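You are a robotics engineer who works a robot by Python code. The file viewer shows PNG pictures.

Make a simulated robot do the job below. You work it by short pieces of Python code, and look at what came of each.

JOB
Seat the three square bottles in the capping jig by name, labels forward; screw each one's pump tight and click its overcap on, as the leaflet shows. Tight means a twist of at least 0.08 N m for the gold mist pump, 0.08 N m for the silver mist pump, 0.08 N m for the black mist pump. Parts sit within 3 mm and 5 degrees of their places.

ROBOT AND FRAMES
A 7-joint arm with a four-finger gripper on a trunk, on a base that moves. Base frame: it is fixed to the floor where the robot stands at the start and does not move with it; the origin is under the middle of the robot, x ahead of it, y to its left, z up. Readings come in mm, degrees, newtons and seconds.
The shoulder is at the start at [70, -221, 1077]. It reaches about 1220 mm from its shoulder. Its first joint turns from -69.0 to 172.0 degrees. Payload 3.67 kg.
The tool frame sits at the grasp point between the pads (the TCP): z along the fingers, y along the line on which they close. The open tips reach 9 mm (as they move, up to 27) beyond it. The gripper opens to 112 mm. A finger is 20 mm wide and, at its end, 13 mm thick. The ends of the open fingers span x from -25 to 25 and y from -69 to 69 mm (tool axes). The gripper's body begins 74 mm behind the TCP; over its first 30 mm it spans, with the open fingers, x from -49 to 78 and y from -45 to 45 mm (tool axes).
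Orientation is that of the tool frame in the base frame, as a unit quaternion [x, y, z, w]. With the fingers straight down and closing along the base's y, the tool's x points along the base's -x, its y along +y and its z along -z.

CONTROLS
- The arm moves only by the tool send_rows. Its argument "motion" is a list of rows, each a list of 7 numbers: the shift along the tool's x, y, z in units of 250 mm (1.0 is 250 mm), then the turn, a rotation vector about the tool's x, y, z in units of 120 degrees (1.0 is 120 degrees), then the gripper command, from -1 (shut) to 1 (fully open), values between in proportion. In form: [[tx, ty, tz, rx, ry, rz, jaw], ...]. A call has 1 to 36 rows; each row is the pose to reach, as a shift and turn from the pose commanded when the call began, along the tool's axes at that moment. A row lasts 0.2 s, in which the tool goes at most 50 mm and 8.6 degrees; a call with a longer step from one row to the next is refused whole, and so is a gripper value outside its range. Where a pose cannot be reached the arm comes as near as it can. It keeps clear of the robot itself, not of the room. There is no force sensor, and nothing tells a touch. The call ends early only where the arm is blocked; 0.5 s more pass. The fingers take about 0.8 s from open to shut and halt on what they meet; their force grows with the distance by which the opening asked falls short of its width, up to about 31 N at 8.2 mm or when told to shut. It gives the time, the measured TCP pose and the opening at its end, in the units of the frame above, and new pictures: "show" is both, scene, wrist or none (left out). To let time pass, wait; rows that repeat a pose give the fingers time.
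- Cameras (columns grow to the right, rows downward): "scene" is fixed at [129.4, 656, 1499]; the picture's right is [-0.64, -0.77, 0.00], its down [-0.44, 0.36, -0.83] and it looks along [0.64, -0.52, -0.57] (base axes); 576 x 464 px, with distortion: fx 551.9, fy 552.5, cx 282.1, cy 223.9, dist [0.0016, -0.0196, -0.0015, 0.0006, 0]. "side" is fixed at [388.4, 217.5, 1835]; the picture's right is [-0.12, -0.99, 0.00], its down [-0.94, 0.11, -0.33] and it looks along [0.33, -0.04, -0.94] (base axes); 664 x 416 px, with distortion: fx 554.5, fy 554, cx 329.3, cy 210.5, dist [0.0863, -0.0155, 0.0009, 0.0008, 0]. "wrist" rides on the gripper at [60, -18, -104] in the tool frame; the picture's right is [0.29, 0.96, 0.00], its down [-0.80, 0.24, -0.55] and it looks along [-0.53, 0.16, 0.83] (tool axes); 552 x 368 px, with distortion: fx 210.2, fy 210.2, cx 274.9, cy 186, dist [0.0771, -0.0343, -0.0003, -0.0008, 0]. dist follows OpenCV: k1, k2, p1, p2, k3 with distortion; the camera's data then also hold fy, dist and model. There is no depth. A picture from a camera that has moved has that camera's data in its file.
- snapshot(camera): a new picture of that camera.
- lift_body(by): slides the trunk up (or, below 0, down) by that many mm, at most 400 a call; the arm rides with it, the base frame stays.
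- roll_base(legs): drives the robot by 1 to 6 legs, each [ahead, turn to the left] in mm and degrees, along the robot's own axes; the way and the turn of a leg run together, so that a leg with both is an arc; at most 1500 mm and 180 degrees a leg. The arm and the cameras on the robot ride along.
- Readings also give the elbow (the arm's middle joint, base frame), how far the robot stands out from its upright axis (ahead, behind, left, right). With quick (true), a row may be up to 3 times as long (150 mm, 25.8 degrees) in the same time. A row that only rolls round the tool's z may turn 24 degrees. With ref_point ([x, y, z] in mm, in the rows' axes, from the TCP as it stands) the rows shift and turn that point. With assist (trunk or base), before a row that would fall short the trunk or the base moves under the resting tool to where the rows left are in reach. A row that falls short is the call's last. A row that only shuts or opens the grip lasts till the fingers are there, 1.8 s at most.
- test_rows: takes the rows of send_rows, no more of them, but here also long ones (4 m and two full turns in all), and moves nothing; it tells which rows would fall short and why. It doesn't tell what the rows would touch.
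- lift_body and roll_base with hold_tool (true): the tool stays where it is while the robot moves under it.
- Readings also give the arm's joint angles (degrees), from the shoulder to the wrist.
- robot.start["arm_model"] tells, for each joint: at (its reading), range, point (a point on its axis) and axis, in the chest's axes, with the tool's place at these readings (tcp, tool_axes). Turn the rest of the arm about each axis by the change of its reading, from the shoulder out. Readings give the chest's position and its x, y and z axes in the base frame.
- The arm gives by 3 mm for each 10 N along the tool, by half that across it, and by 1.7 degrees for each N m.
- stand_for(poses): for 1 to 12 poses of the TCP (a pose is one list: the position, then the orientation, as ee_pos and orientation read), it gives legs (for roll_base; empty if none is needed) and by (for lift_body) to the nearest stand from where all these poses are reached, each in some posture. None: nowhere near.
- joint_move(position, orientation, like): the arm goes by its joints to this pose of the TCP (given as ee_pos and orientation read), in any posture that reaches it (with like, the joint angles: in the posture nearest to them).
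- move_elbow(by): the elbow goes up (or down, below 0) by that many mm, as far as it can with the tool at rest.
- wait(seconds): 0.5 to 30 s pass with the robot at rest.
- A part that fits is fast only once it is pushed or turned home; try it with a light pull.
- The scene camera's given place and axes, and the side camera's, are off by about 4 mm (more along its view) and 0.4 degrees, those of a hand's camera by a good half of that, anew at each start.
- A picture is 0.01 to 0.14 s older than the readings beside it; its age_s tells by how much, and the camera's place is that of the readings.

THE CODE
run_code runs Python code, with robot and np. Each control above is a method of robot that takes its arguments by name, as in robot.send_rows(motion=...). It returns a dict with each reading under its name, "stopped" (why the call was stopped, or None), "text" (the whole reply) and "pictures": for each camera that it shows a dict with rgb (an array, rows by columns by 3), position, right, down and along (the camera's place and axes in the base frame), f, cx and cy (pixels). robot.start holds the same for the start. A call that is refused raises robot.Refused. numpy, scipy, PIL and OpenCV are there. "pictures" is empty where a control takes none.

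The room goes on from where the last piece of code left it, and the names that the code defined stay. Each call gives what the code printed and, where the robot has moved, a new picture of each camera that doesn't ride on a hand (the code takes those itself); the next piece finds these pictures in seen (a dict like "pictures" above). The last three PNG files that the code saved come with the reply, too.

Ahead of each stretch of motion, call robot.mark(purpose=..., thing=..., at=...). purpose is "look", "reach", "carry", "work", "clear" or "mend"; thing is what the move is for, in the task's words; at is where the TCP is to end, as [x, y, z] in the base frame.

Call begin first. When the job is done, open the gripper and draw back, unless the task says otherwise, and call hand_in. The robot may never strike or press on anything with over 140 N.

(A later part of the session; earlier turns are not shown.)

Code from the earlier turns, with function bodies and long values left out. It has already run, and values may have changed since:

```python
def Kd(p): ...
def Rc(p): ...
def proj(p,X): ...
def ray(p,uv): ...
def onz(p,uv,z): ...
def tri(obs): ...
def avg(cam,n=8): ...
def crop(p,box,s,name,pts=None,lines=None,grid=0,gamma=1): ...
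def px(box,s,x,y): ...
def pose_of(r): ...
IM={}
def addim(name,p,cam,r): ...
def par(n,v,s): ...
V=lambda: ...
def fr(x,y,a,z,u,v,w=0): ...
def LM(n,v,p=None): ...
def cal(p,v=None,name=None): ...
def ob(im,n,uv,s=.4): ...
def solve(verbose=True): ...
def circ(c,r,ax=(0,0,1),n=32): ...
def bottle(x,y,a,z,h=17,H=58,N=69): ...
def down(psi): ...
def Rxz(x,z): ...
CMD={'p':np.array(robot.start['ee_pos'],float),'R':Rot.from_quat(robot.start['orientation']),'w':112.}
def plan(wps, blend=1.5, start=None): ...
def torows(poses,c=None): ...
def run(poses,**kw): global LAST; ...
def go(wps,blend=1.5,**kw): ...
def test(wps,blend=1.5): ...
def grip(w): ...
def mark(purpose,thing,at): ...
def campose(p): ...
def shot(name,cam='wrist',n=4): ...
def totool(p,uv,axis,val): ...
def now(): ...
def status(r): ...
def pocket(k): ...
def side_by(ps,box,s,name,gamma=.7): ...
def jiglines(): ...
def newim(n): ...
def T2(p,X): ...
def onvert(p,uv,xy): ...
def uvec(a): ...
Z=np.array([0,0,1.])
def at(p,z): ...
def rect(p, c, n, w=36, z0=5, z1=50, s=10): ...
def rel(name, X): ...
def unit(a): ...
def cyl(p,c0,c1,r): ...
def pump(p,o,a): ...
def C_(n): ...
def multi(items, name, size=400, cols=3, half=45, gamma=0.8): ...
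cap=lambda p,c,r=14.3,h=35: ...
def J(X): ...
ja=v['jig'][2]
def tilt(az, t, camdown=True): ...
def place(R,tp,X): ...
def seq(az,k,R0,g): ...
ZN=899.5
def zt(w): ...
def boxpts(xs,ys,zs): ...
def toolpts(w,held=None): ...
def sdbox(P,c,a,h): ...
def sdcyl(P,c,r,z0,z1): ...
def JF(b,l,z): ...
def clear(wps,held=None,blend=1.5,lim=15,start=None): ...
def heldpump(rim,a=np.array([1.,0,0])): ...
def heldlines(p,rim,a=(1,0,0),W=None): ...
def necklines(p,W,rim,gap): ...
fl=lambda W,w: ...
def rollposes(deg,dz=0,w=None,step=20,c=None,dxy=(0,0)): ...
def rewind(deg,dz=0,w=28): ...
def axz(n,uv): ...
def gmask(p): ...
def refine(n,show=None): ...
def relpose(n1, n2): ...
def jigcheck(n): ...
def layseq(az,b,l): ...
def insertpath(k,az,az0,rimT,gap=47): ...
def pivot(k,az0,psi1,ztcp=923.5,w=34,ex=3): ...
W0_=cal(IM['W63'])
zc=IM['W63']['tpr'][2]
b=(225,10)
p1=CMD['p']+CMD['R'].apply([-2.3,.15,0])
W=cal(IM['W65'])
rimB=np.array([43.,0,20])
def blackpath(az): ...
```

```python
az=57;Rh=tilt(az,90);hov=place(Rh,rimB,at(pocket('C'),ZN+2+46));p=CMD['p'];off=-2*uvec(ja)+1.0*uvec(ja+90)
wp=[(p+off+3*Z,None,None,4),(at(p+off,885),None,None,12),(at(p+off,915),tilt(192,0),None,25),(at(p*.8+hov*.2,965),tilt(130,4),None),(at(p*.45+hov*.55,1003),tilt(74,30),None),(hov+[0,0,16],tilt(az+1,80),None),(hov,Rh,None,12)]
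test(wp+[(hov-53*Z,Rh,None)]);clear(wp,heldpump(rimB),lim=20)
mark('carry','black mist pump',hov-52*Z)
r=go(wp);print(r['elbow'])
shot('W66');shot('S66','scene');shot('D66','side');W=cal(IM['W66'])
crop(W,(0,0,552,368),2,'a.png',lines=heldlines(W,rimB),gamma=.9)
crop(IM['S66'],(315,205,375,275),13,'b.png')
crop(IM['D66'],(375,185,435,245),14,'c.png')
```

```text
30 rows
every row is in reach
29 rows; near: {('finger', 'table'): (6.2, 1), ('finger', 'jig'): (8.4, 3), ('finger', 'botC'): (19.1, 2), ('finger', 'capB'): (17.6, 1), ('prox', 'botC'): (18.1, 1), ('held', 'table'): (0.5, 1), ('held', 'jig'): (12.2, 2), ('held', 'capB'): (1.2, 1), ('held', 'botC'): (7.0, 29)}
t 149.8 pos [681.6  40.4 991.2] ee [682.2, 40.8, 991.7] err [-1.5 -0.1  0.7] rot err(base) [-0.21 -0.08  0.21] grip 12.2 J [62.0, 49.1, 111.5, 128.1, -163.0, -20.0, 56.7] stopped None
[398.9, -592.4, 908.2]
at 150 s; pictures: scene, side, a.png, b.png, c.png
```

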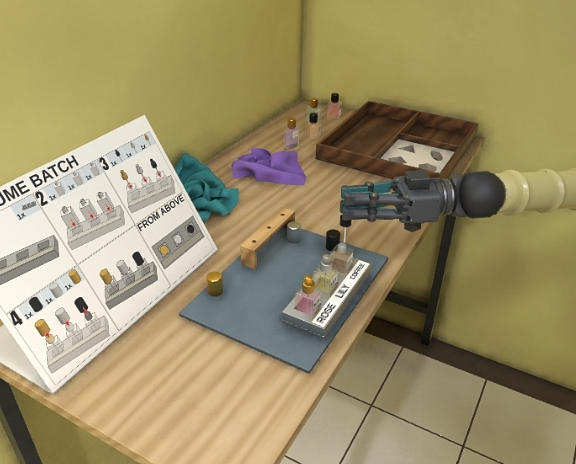

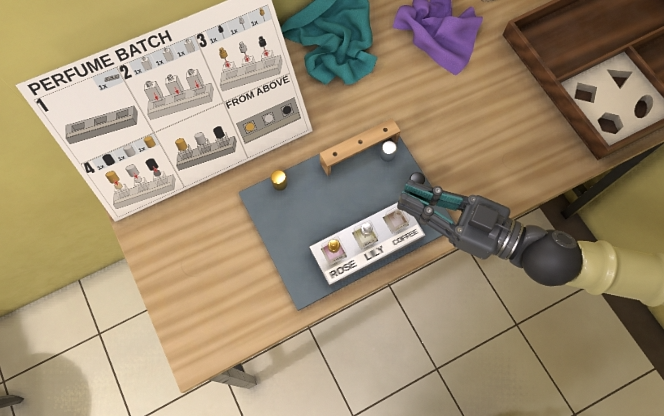

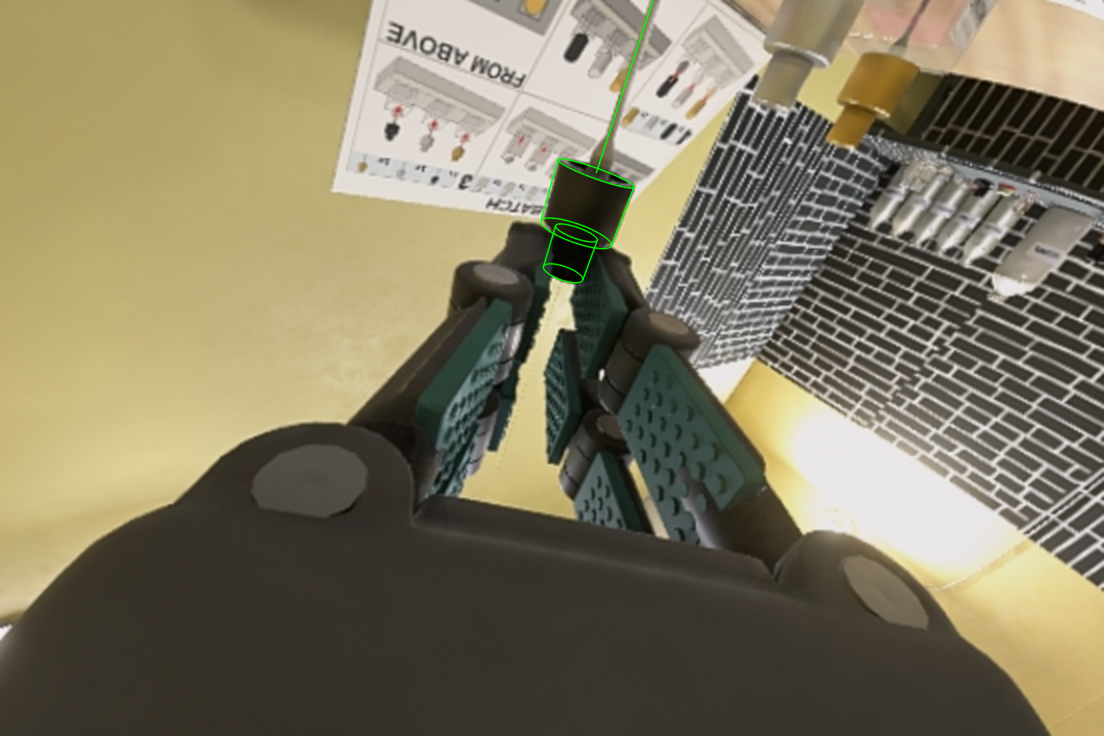

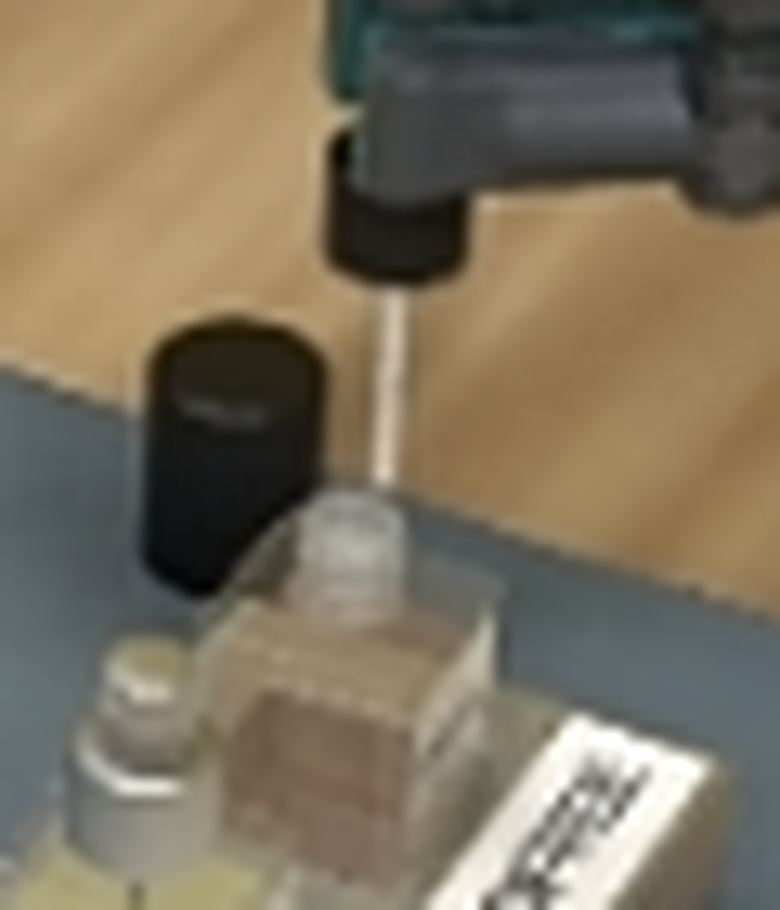

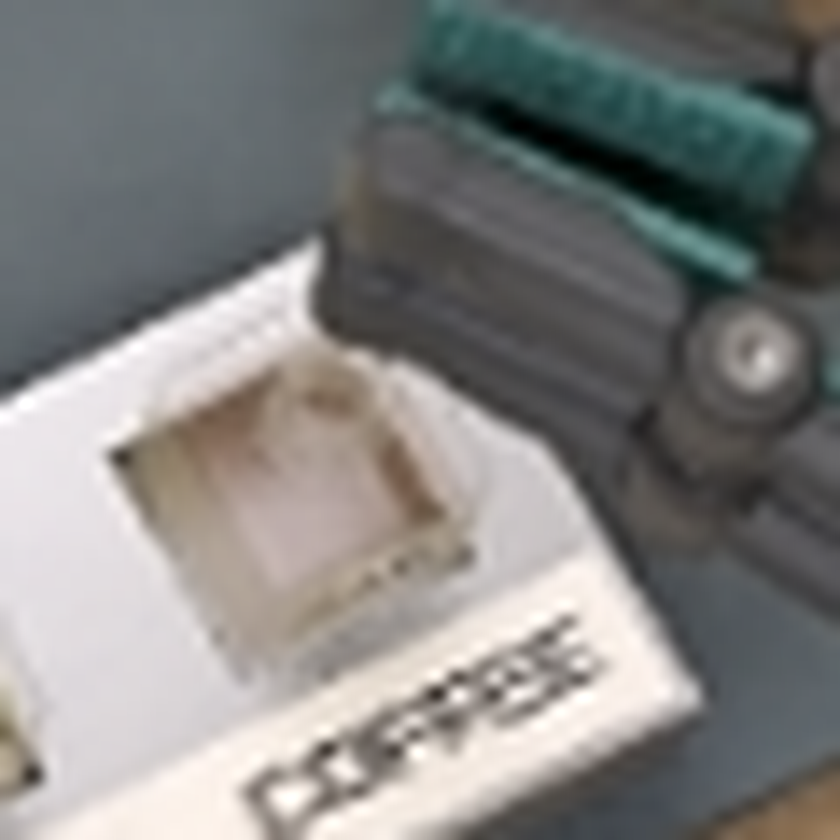

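```python
Sc=C_('S66');bb=(315,205)
nk=onz(Sc,px(bb,13,355,520),899.5);print('neck (scene)',nk,pocket('C'))
tipw=W['tp']+W['tR'].apply(rimB+[40.2,0,0]);print('tip by hand',tipw)
for z in(906,907.5,909): print('tip (scene)',onz(Sc,px(bb,13,383,487),z))
print('rim (scene)',onz(Sc,px(bb,13,396,248),947.5),W['tp']+W['tR'].apply(rimB))
L=pump(W,at(pocket('L'),890),-Z)+pump(W,at(pocket('R'),890),-Z)
crop(W,(360,0,480,85),10,'a.png',lines=L)
crop(W,(280,0,350,110),9,'b.png',lines=heldlines(W,rimB))
```

```text
neck (scene) [692.33962662  57.71637005 899.5       ] [693.99840748  57.36405286 851.15042622]
tip by hand [692.56828182  56.95928467 907.95368135]
tip (scene) [689.39412553  55.6952676  906.        ]
tip (scene) [687.98544985  57.22512709 907.5       ]
tip (scene) [686.57677417  58.75498657 909.        ]
rim (scene) [689.06923392  57.39612302 947.5       ] [692.51405439  57.10611729 948.15337661]
at 150 s; pictures: a.png, b.png
```

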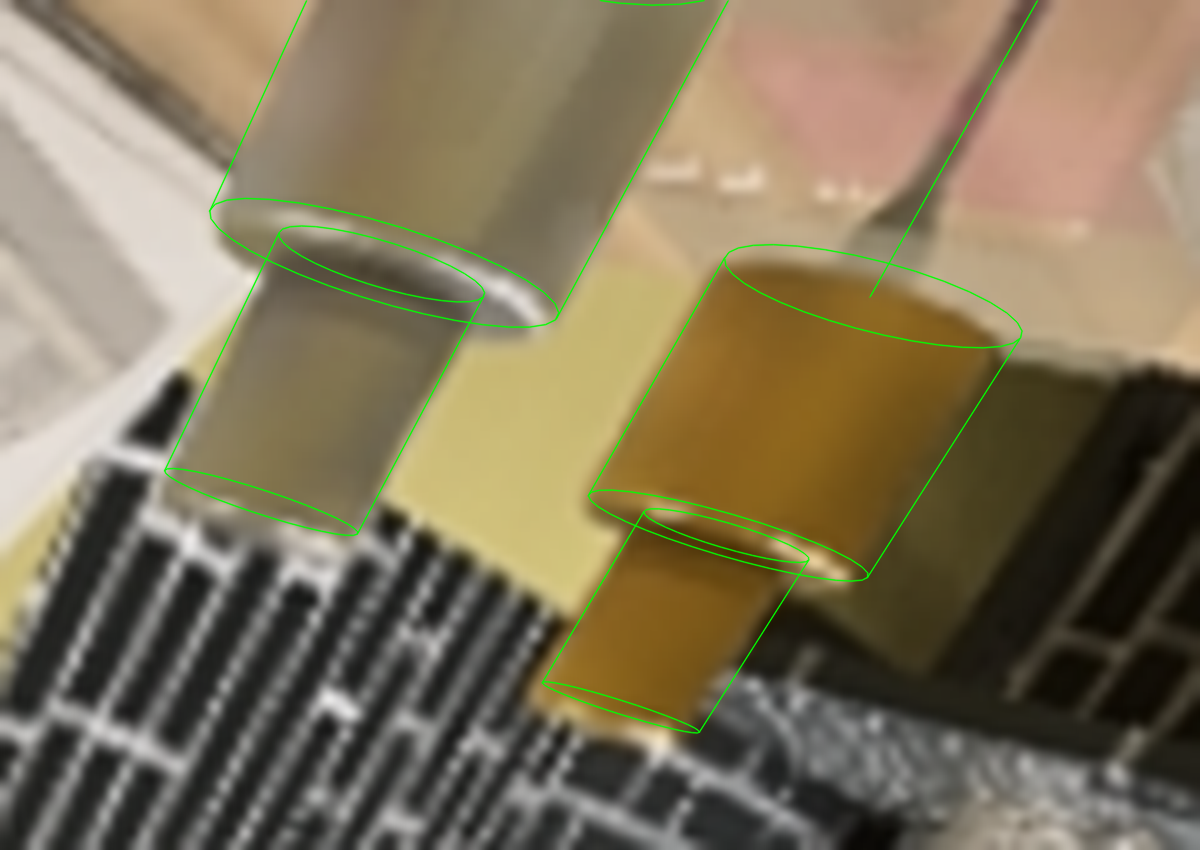

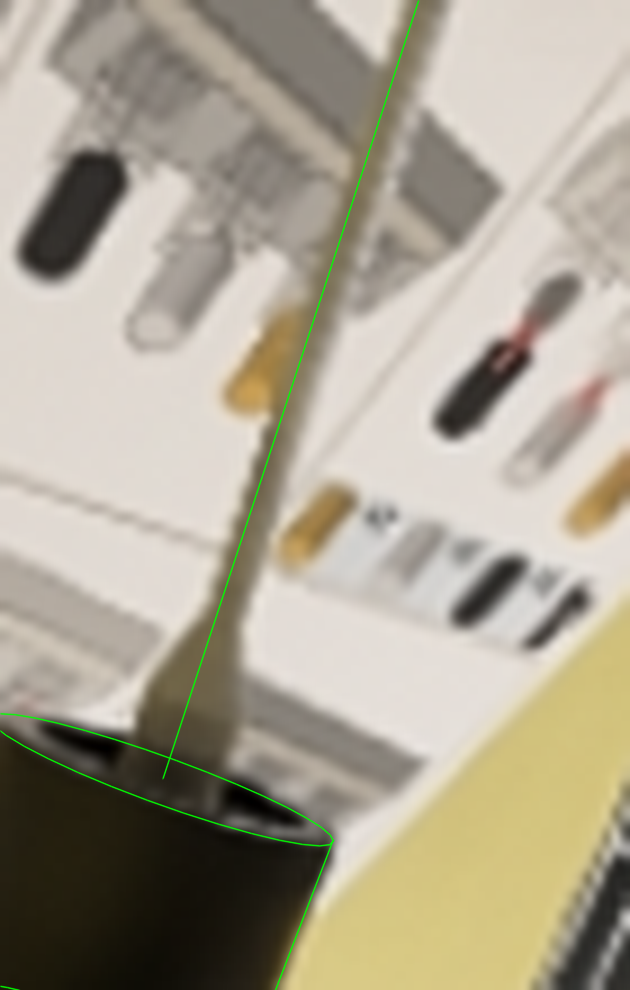

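```python
p1=CMD['p']+CMD['R'].apply([0,-1.4,2.9])
go([(p1-1.0*Z,None,None,3)])
shot('S67','scene');shot('W67');W=cal(IM['W67']);Sc=C_('S67')
crop(Sc,(330,220,360,260),22,'b.png')
```

```text
t 150.8 pos [686.4  41.6 989.5] ee [685.0, 42.3, 989.9] err [ 0.6 -0.6  0. ] rot err(base) [-0.19 -0.18  0.37] grip 12.2 J [59.4, 48.0, 114.4, 127.7, -158.6, -20.6, 50.9] stopped None
at 151 s; pictures: scene, side, b.png
```

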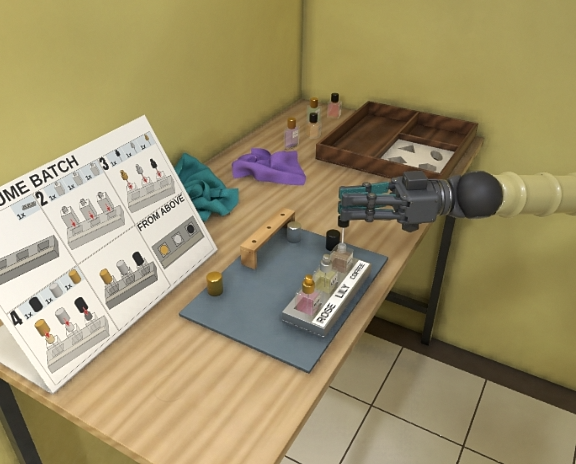

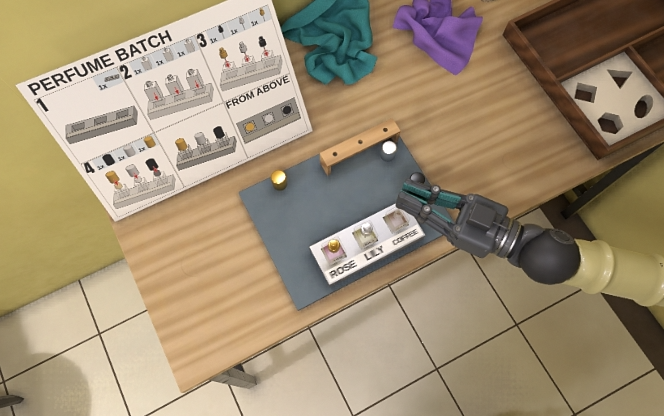

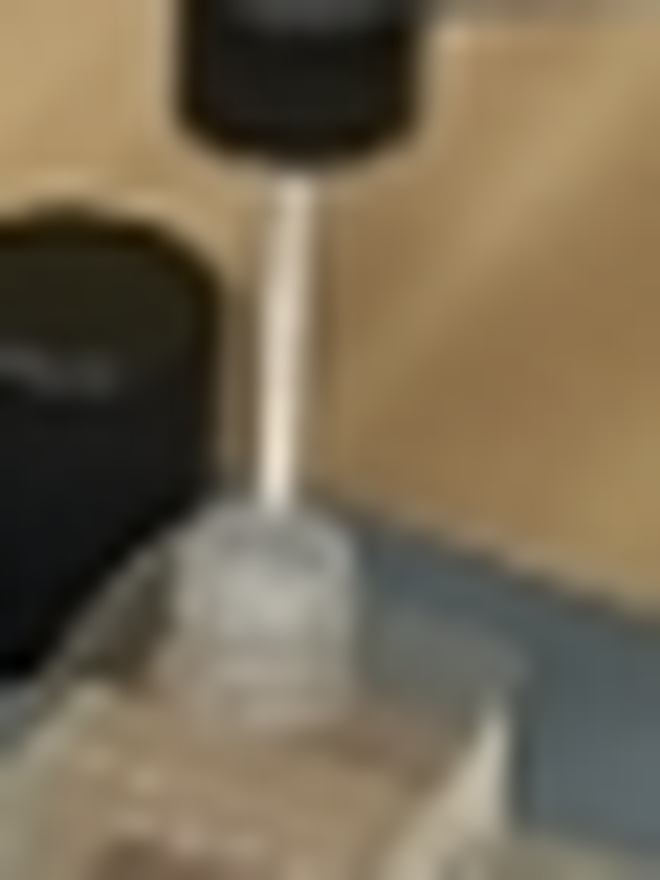

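```python
p1=CMD['p']
go([(p1-10*Z,None,None,5),(p1-37*Z,None,None,9)])
shot('W68');shot('S68','scene');W=cal(IM['W68'])
crop(W,(270,20,360,115),10,'a.png',lines=heldlines(W,rimB)+necklines(W,W,rimB,7))
crop(W,(270,20,360,115),10,'b.png')
crop(IM['S68'],(325,230,360,270),22,'c.png')
```

```text
t 152.6 pos [686.5  42.7 951. ] ee [685.5, 43.2, 952.7] err [ 0.6  0.4 -1.5] rot err(base) [ 0.11 -0.34 -0.11] grip 12.2 J [49.5, 45.5, 121.2, 126.7, -154.5, -20.5, 40.0] stopped None
at 153 s; pictures: scene, side, a.png, b.png, c.png
```

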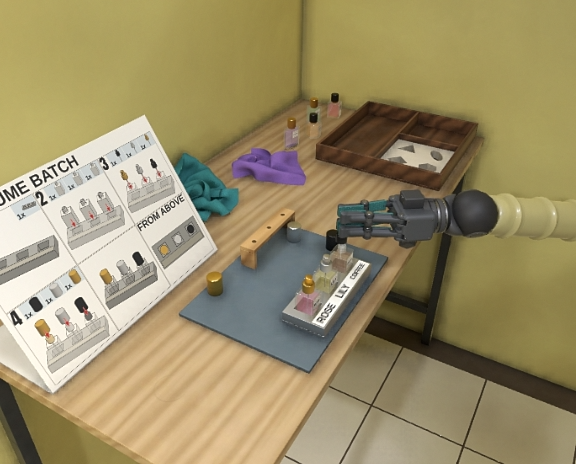

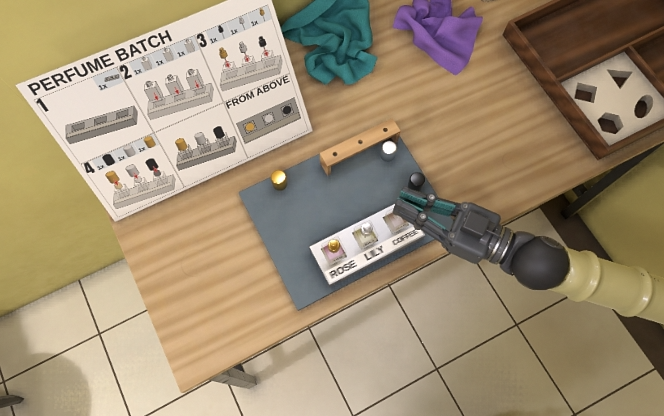

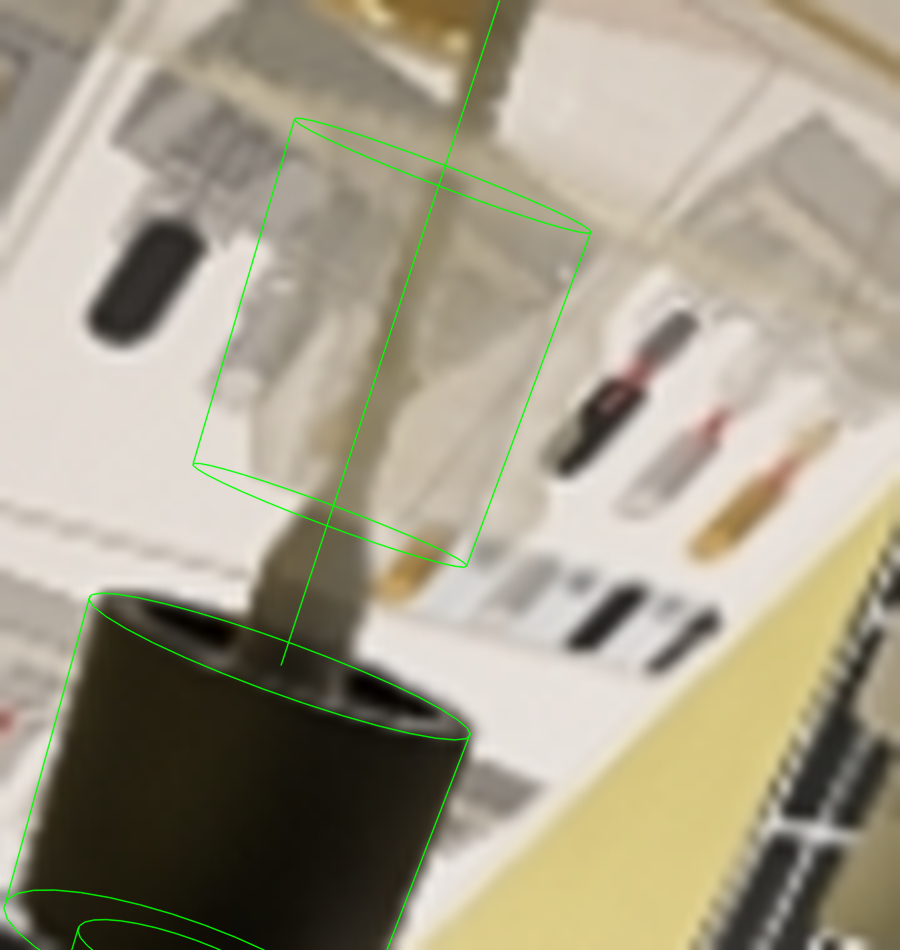

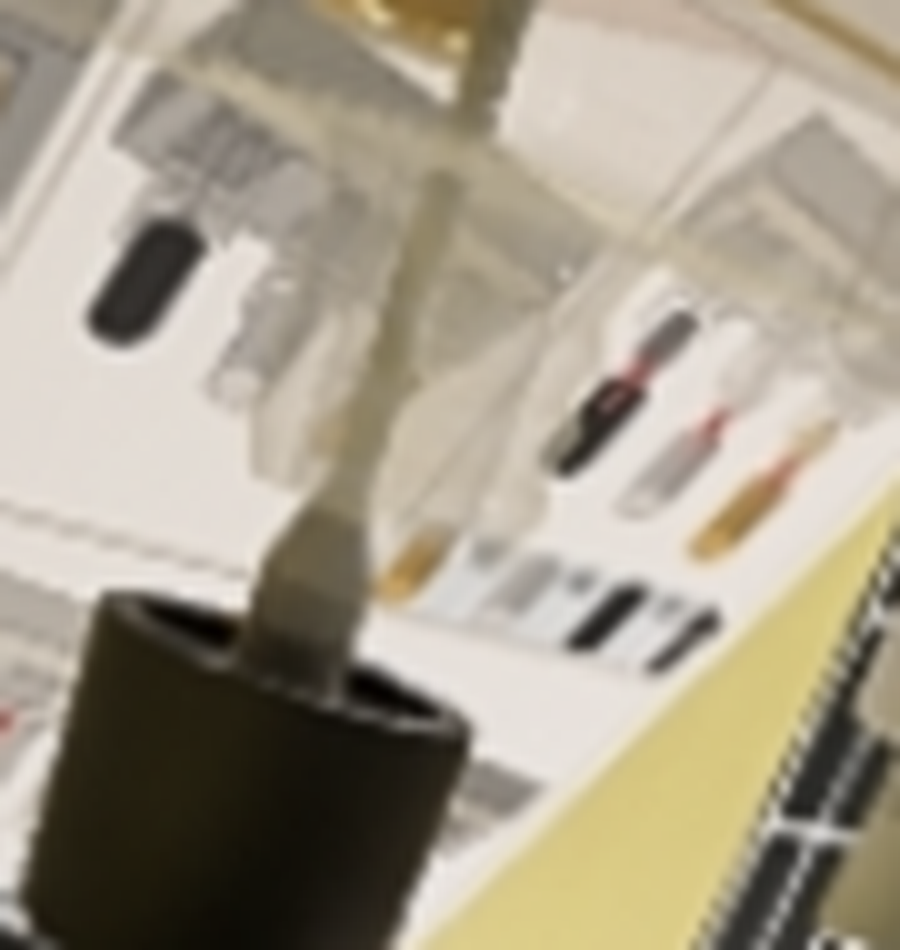

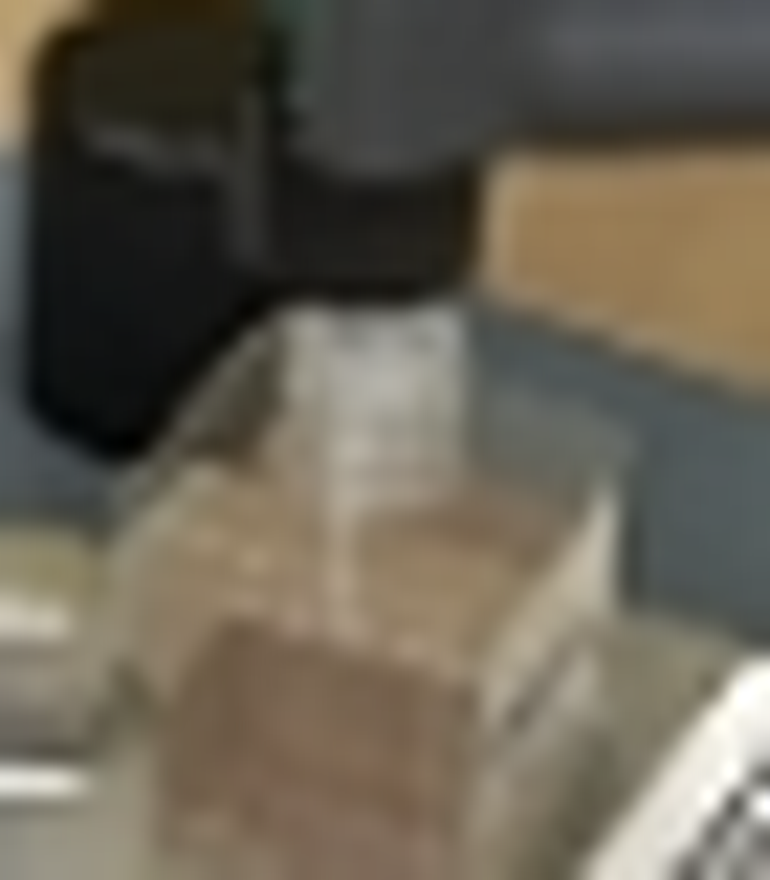

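```python
go([(CMD['p']+CMD['R'].apply([0.5,2.3,-2.3]),None,None,3)])
shot('W69');shot('S69','scene');W=cal(IM['W69'])
crop(W,(270,20,360,115),10,'a.png',lines=heldlines(W,rimB)+necklines(W,W,rimB,7))
crop(IM['S69'],(325,230,360,270),22,'c.png',gamma=.7)
```

```text
t 153.4 pos [684.1  40.8 951.9] ee [682.5, 41.1, 952.3] err [ 1.5 -0.8 -0.1] rot err(base) [ 0.01 -0.33 -0.26] grip 12.2 J [49.3, 45.6, 121.4, 127.2, -154.7, -20.6, 40.1] stopped None
at 153 s; pictures: scene, side, a.png, c.png
```

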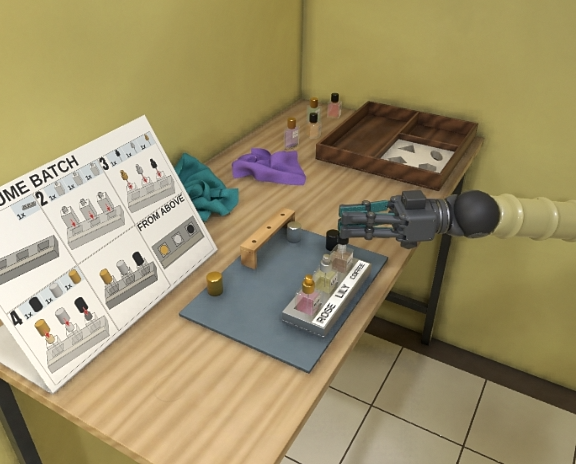

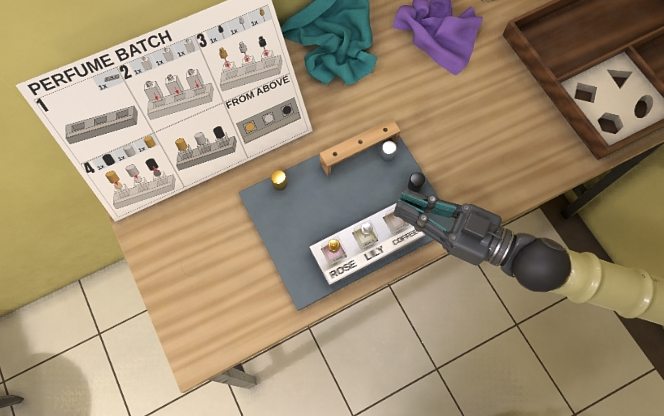

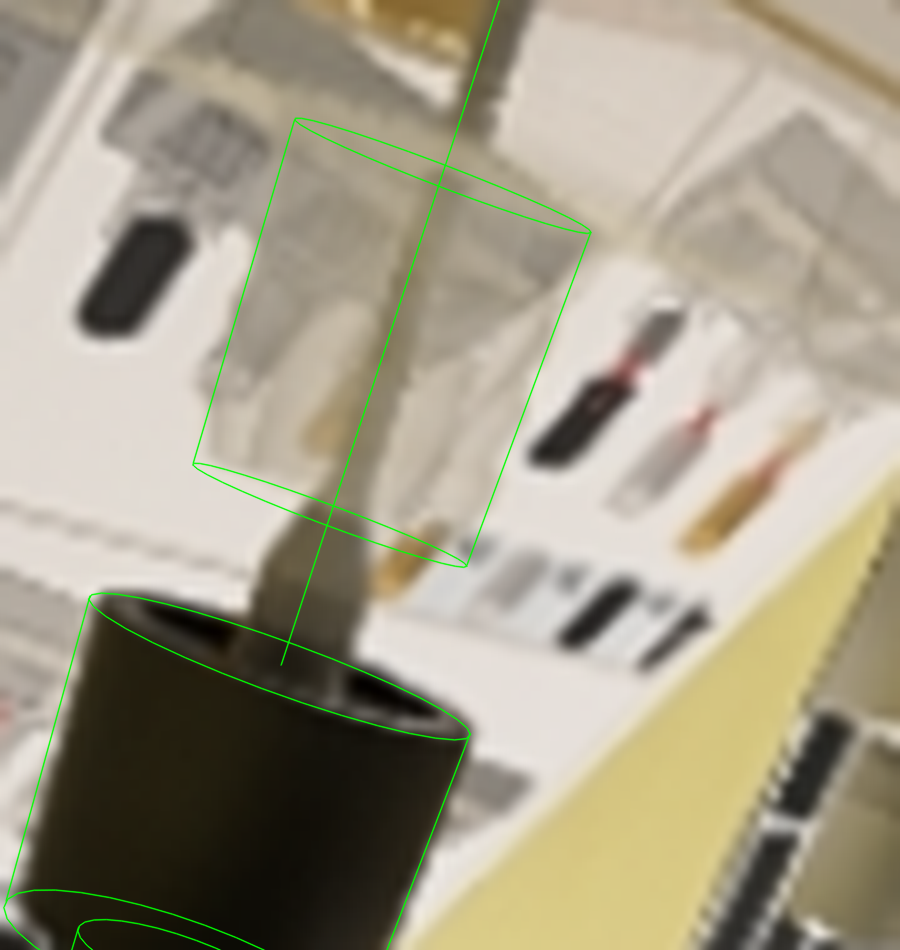

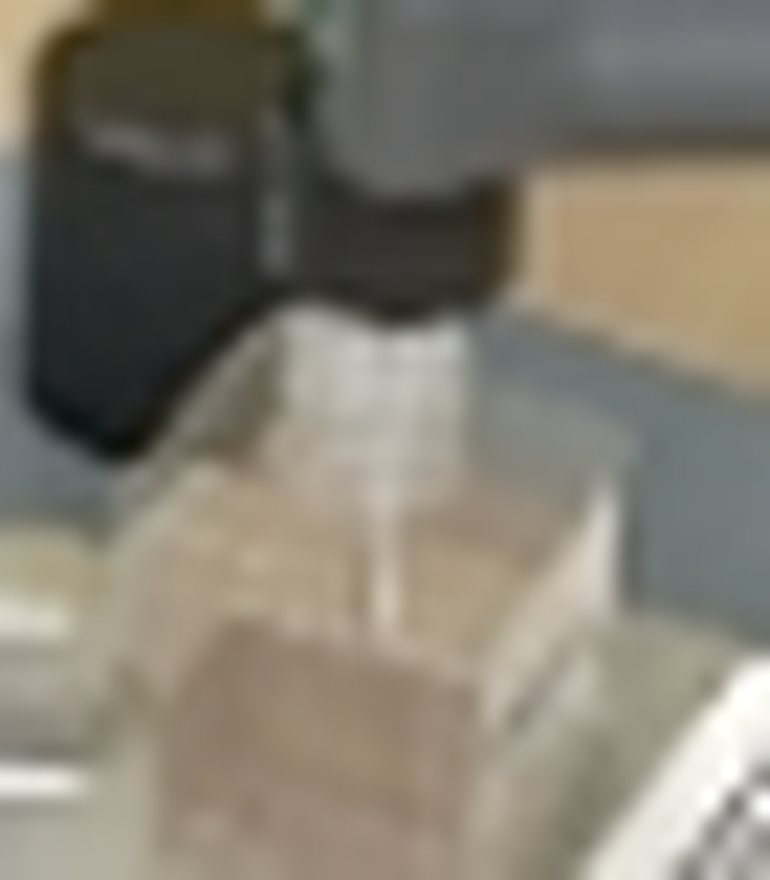

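```python
p1=CMD['p']+CMD['R'].apply([0,.1,.6])
go([(p1-3*Z,None,None,3),(p1-13*Z,None,None,3.5)])
shot('W70');shot('S70','scene');W=cal(IM['W70'])
crop(W,(255,10,385,150),7,'a.png',lines=heldlines(W,rimB))
crop(IM['S70'],(325,230,360,270),20,'c.png',gamma=.7)
```

```text
t 154.9 pos [684.7  42.5 938.4] ee [683.3, 42.5, 939.4] err [ 1.8  0.3 -0.6] rot err(base) [ 0.09 -0.34 -0.17] grip 12.2 J [46.1, 44.7, 123.4, 126.6, -152.5, -20.4, 35.6] stopped None
at 155 s; pictures: scene, side, a.png, c.png
```

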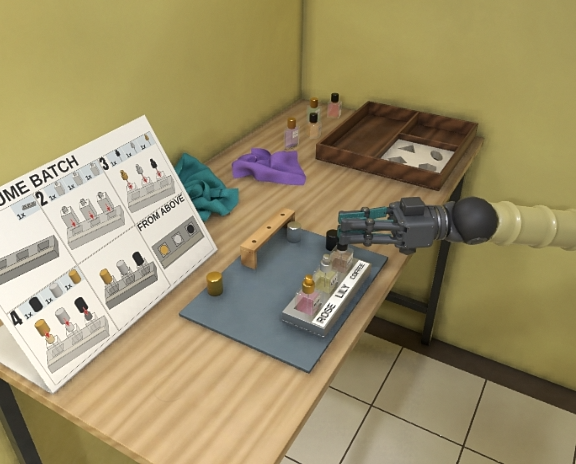

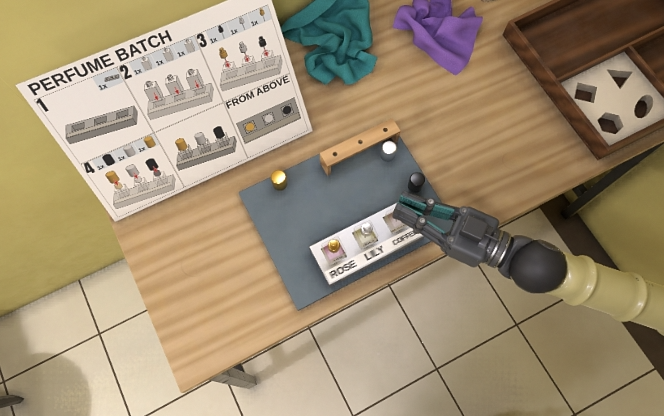

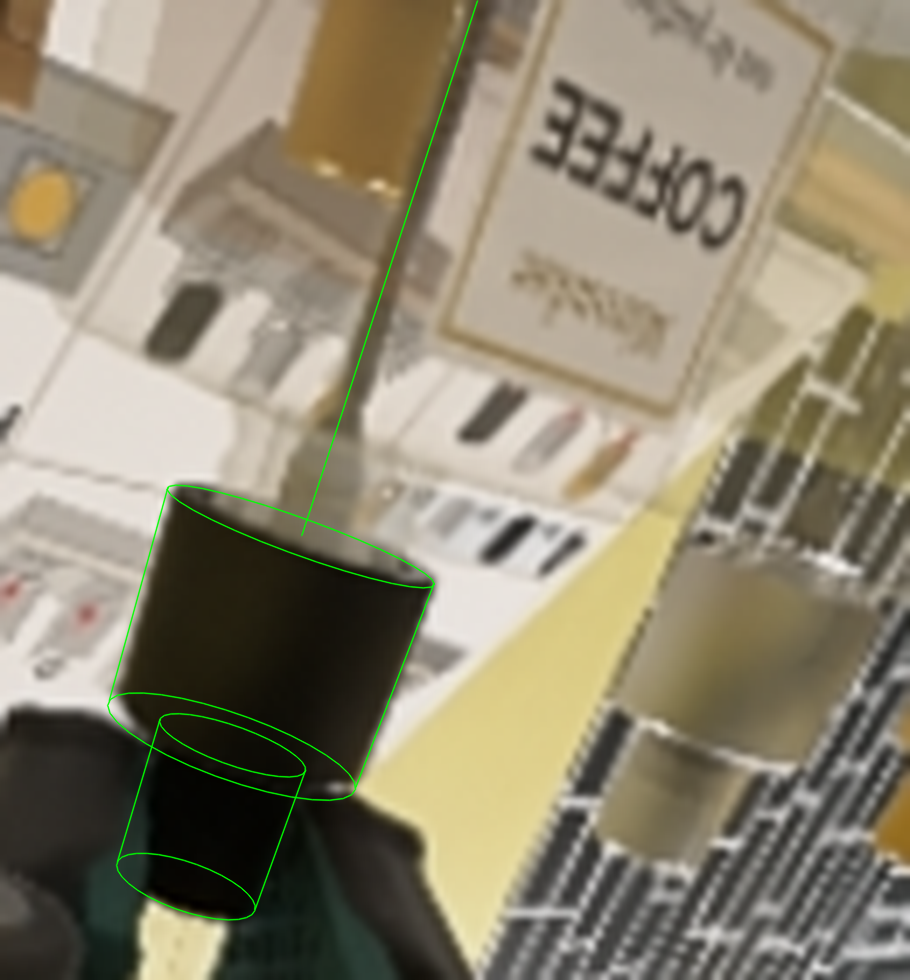

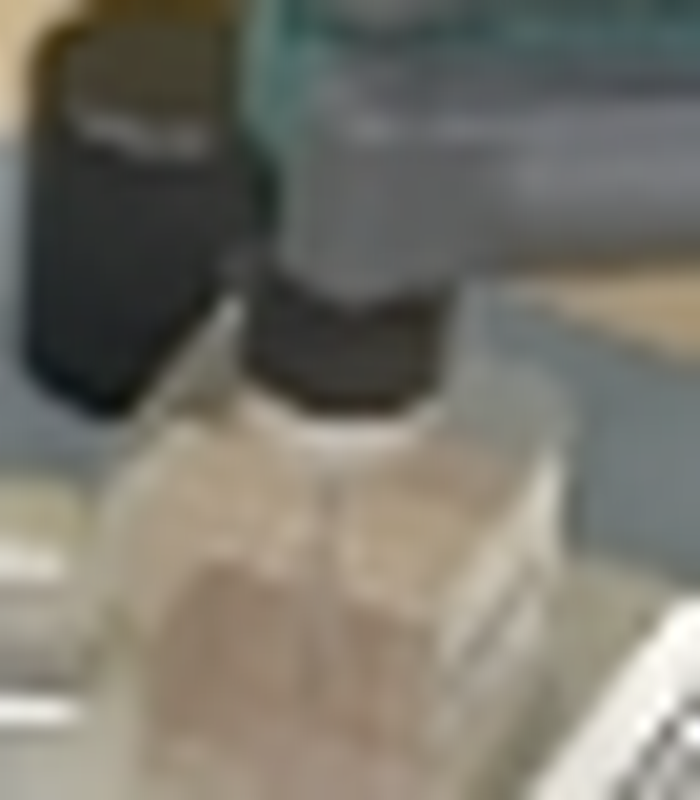

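```python
grip(33)
shot('W71');W=cal(IM['W71'])
crop(W,(255,10,385,150),6,'b.png',lines=heldlines(W,rimB))
wp=pivot('C',57,270,ztcp=922.8,w=32)
wp=[(p+Z*h,R,w) for (p,R,w),h in zip(wp,(11,6,3,1,0,0))];clear(wp)
ps=plan(wp);c={'p':ps[-1][0],'R':ps[-1][1],'w':32}
for extra in(150,140,130,120):
    q=ps+rollposes(-extra,c=c,step=23,w=29)
    t_=robot.test_rows(motion=torows(q))['text'];print(extra,len(q),t_)
    if 'every' in t_: break
```

```text
t 155.5 pos [685.   42.1 938.1] ee [683.5, 42.1, 939.0] err [ 2.  -0.  -0.9] rot err(base) [ 0.1  -0.29 -0.18] grip 32.7 J [46.1, 44.7, 123.5, 126.6, -152.5, -20.3, 35.7] stopped None
14 rows; near: {('finger', 'botC'): (8.8, 12)}
150 22 every row is in reach
at 156 s; pictures: scene, side, b.png
```

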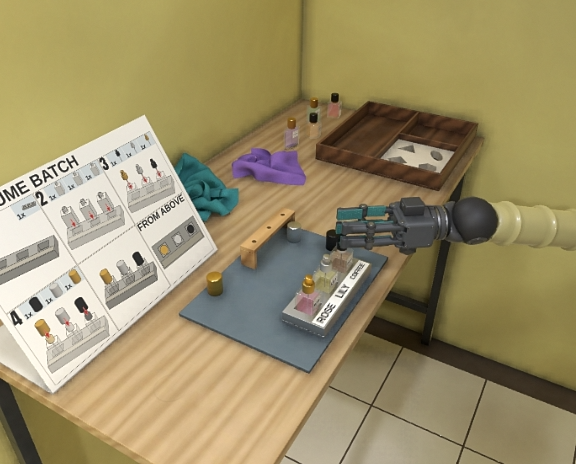

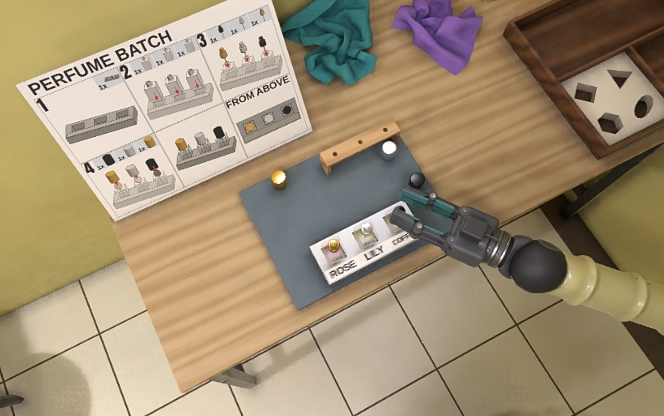

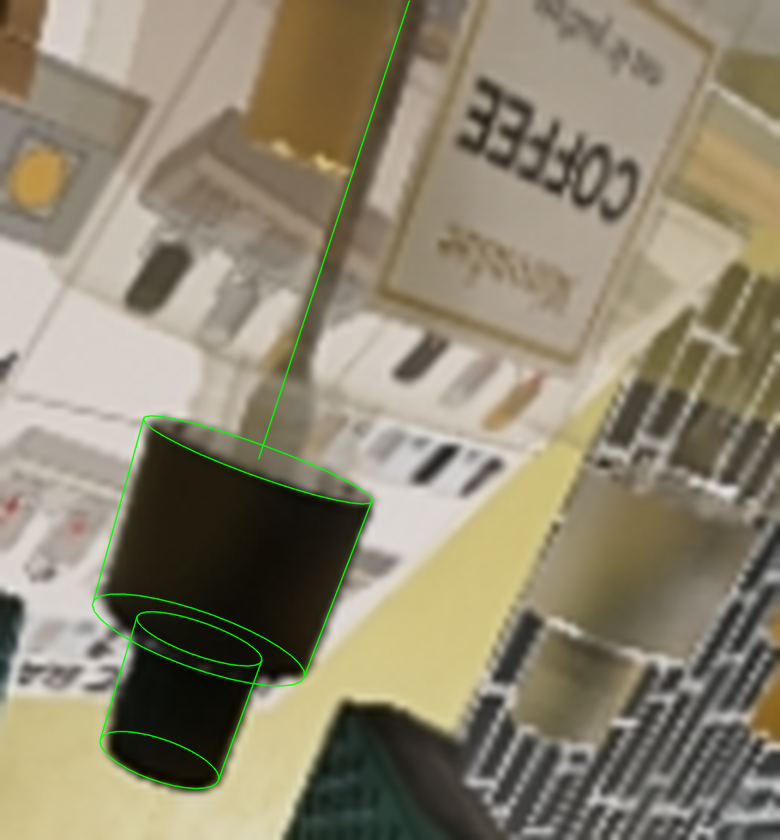

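```python
mark('reach','black mist pump',wp[-1][0])
r=run(q);print(r['elbow'])
shot('W72');W=cal(IM['W72'])
crop(W,(215,90,345,220),7,'a.png',lines=pump(W,W['tp']-28.2*Z,-Z),gamma=.6)
for d in(360,370,380,390): print(d,robot.test_rows(motion=torows(rollposes(d)))['text'])
```

```text
t 160.5 pos [693.6  58.4 922.9] ee [693.7, 59.0, 923.8] err [-0.4  1.   0.1] rot err(base) [-0.07 -0.12  0.21] grip 28.8 J [92.3, 24.1, 95.6, 101.9, -86.8, -96.1, -162.2] stopped None
[560.7, -401.1, 1092.6]
360 every row is in reach
370 every row is in reach
380 every row is in reach
390 every row is in reach
at 161 s; pictures: scene, side, a.png
```

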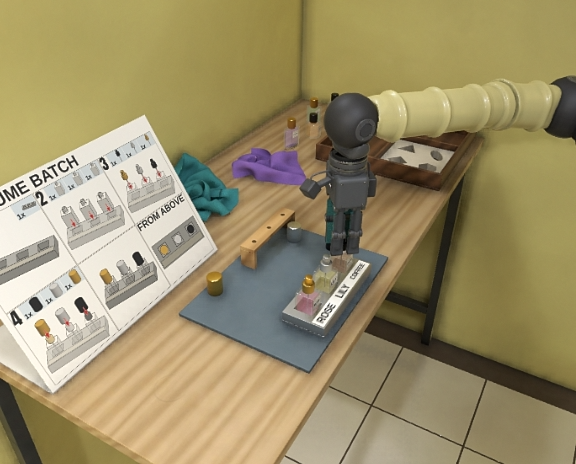

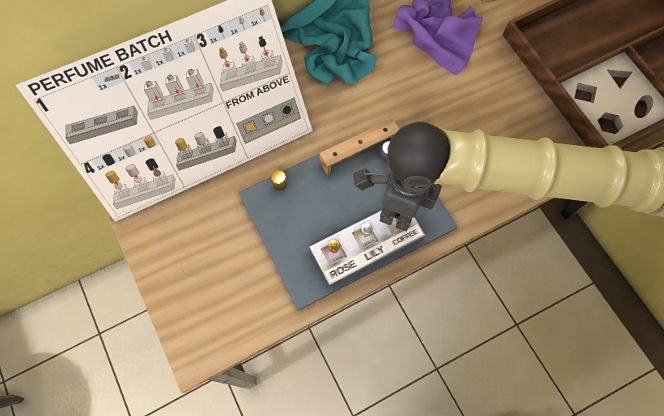

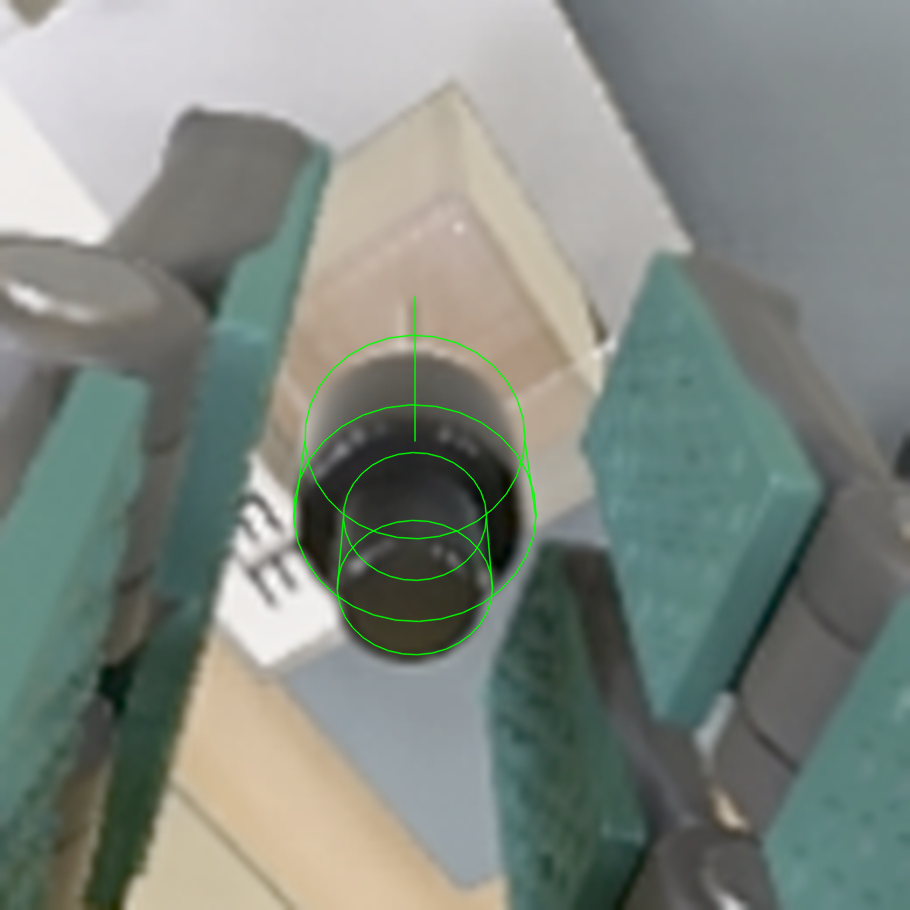

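```python
mark('work','black mist pump',CMD['p']-4.5*Z)
grip(15)
shot('W73')
r=run(rollposes(385,-2.6,step=21))
shot('W74');shot('S74','scene');jigcheck('S74');print(r['elbow'])
side_by([IM['W73'],IM['W74']],(235,95,320,200),8,'a.png',gamma=.55)
for d in(370,380,385,390): print(d,robot.test_rows(motion=torows(rollposes(-d,step=23)))['text'])
```

```text
t 161.2 pos [693.8  58.  922.8] ee [693.8, 58.5, 923.8] err [-0.2  0.6  0. ] rot err(base) [-0.03 -0.07  0.17] grip 18.3 J [92.3, 24.1, 95.7, 101.9, -86.7, -96.1, -162.1] stopped None
t 167.9 pos [695.1  56.9 918.9] ee [695.1, 56.7, 919.6] err [ 1.1 -0.5 -1.3] rot err(base) [-0.04 -0.16 -0.  ] grip 18.3 J [146.0, -12.0, 21.5, 102.0, -3.7, -42.3, 172.0] stopped None
jig shift px [[0.029999999329447746, 0.07000000029802322], [0.07999999821186066, 0.03999999910593033], [0.7400000095367432, 0.2800000011920929], [-0.029999999329447746, 0.10999999940395355], [-0.10999999940395355, 0.17000000178813934], [-0.009999999776482582, 0.07999999821186066]]
[380.1, -99.9, 1471.1]
370 every row is in reach
380 every row is in reach
385 every row is in reach
390 every row is in reach
at 168 s; pictures: scene, side, a.png
```

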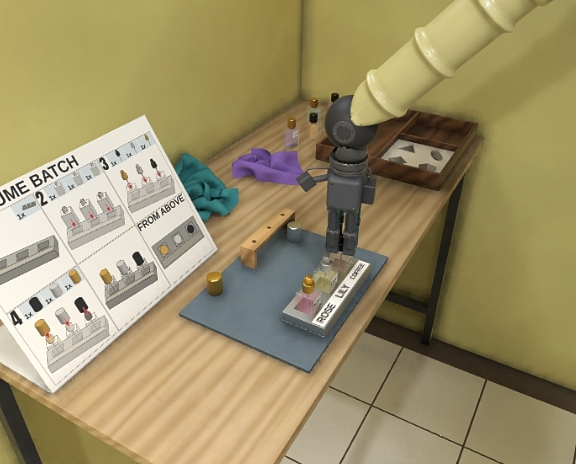

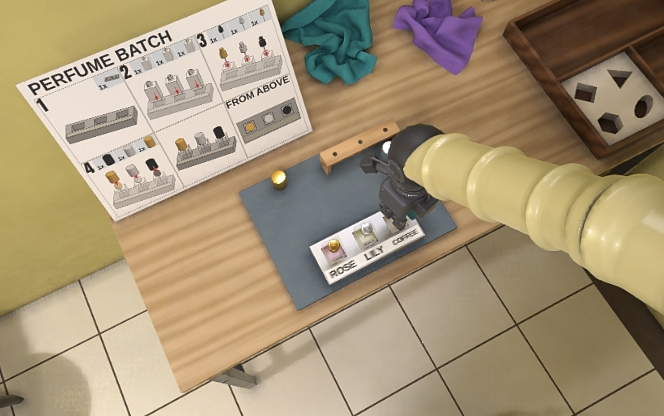

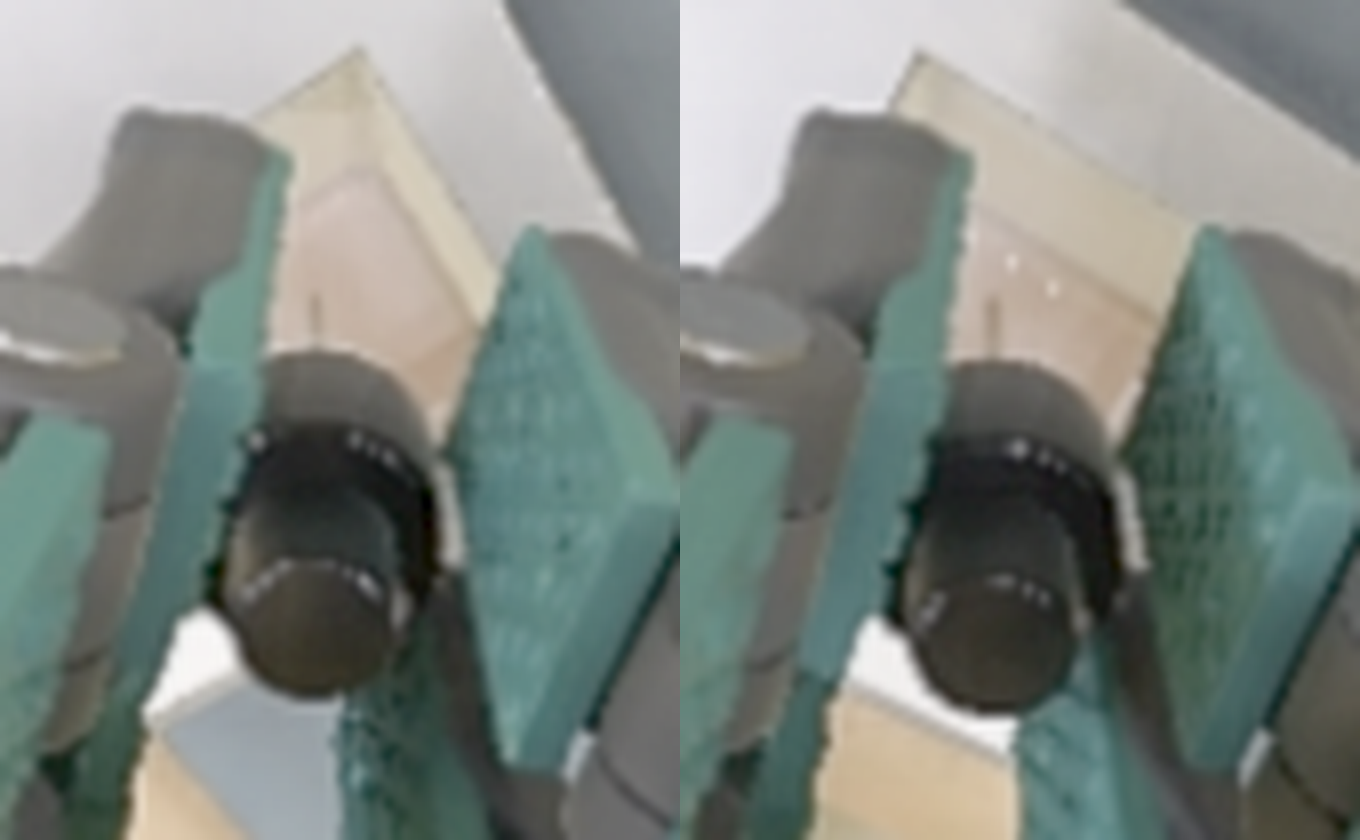

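```python
run([(CMD['p'],CMD['R'],28)]+rollposes(-385,1.2,w=28,step=23))
shot('W75')
grip(13)
shot('W76')
q=rollposes(330,-3.0,step=21);c={'p':q[-1][0],'R':q[-1][1],'w':13}
q=q[:-1];c={'p':q[-1][0],'R':q[-1][1],'w':13};done=330*(1-.5/(len(q)))
q=q+rollposes(383-done,-.5,step=11,c=c)
print(robot.test_rows(motion=torows(q))['text'])
r=run(q)
shot('W77');shot('S77','scene');jigcheck('S77')
side_by([IM['W75'],IM['W76'],IM['W77']],(245,105,310,200),7,'a.png',gamma=.5)
```

```text
t 172.8 pos [694.1  58.5 921.1] ee [693.3, 58.4, 920.0] err [ 0.1  1.2 -0.3] rot err(base) [-0.06 -0.43  0.25] grip 28.5 J [108.5, 23.0, 75.2, 102.2, -75.1, -79.5, -164.7] stopped None
t 173.7 pos [694.5  58.1 920. ] ee [694.9, 58.0, 922.0] err [ 0.5  0.7 -1.4] rot err(base) [ 0.32 -0.06 -0.15] grip 17.8 J [108.4, 23.1, 75.2, 102.0, -74.8, -79.4, -164.5] stopped None
every row is in reach
t 178.6 pos [694.1  57.3 917.5] ee [693.5, 57.6, 918.0] err [ 0.1 -0.1 -0.5] rot err(base) [ 0.29 -0.27  0.16] grip 17.8 J [146.1, -12.5, 21.0, 102.3, -2.5, -41.6, 169.0] stopped None
jig shift px [[0.019999999552965164, 0.05999999865889549], [0.10999999940395355, 0.019999999552965164], [0.9399999976158142, 0.3400000035762787], [-0.009999999776482582, 0.10000000149011612], [-0.12999999523162842, 0.18000000715255737], [-0.019999999552965164, 0.07000000029802322]]
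at 179 s; pictures: scene, side, a.png
```

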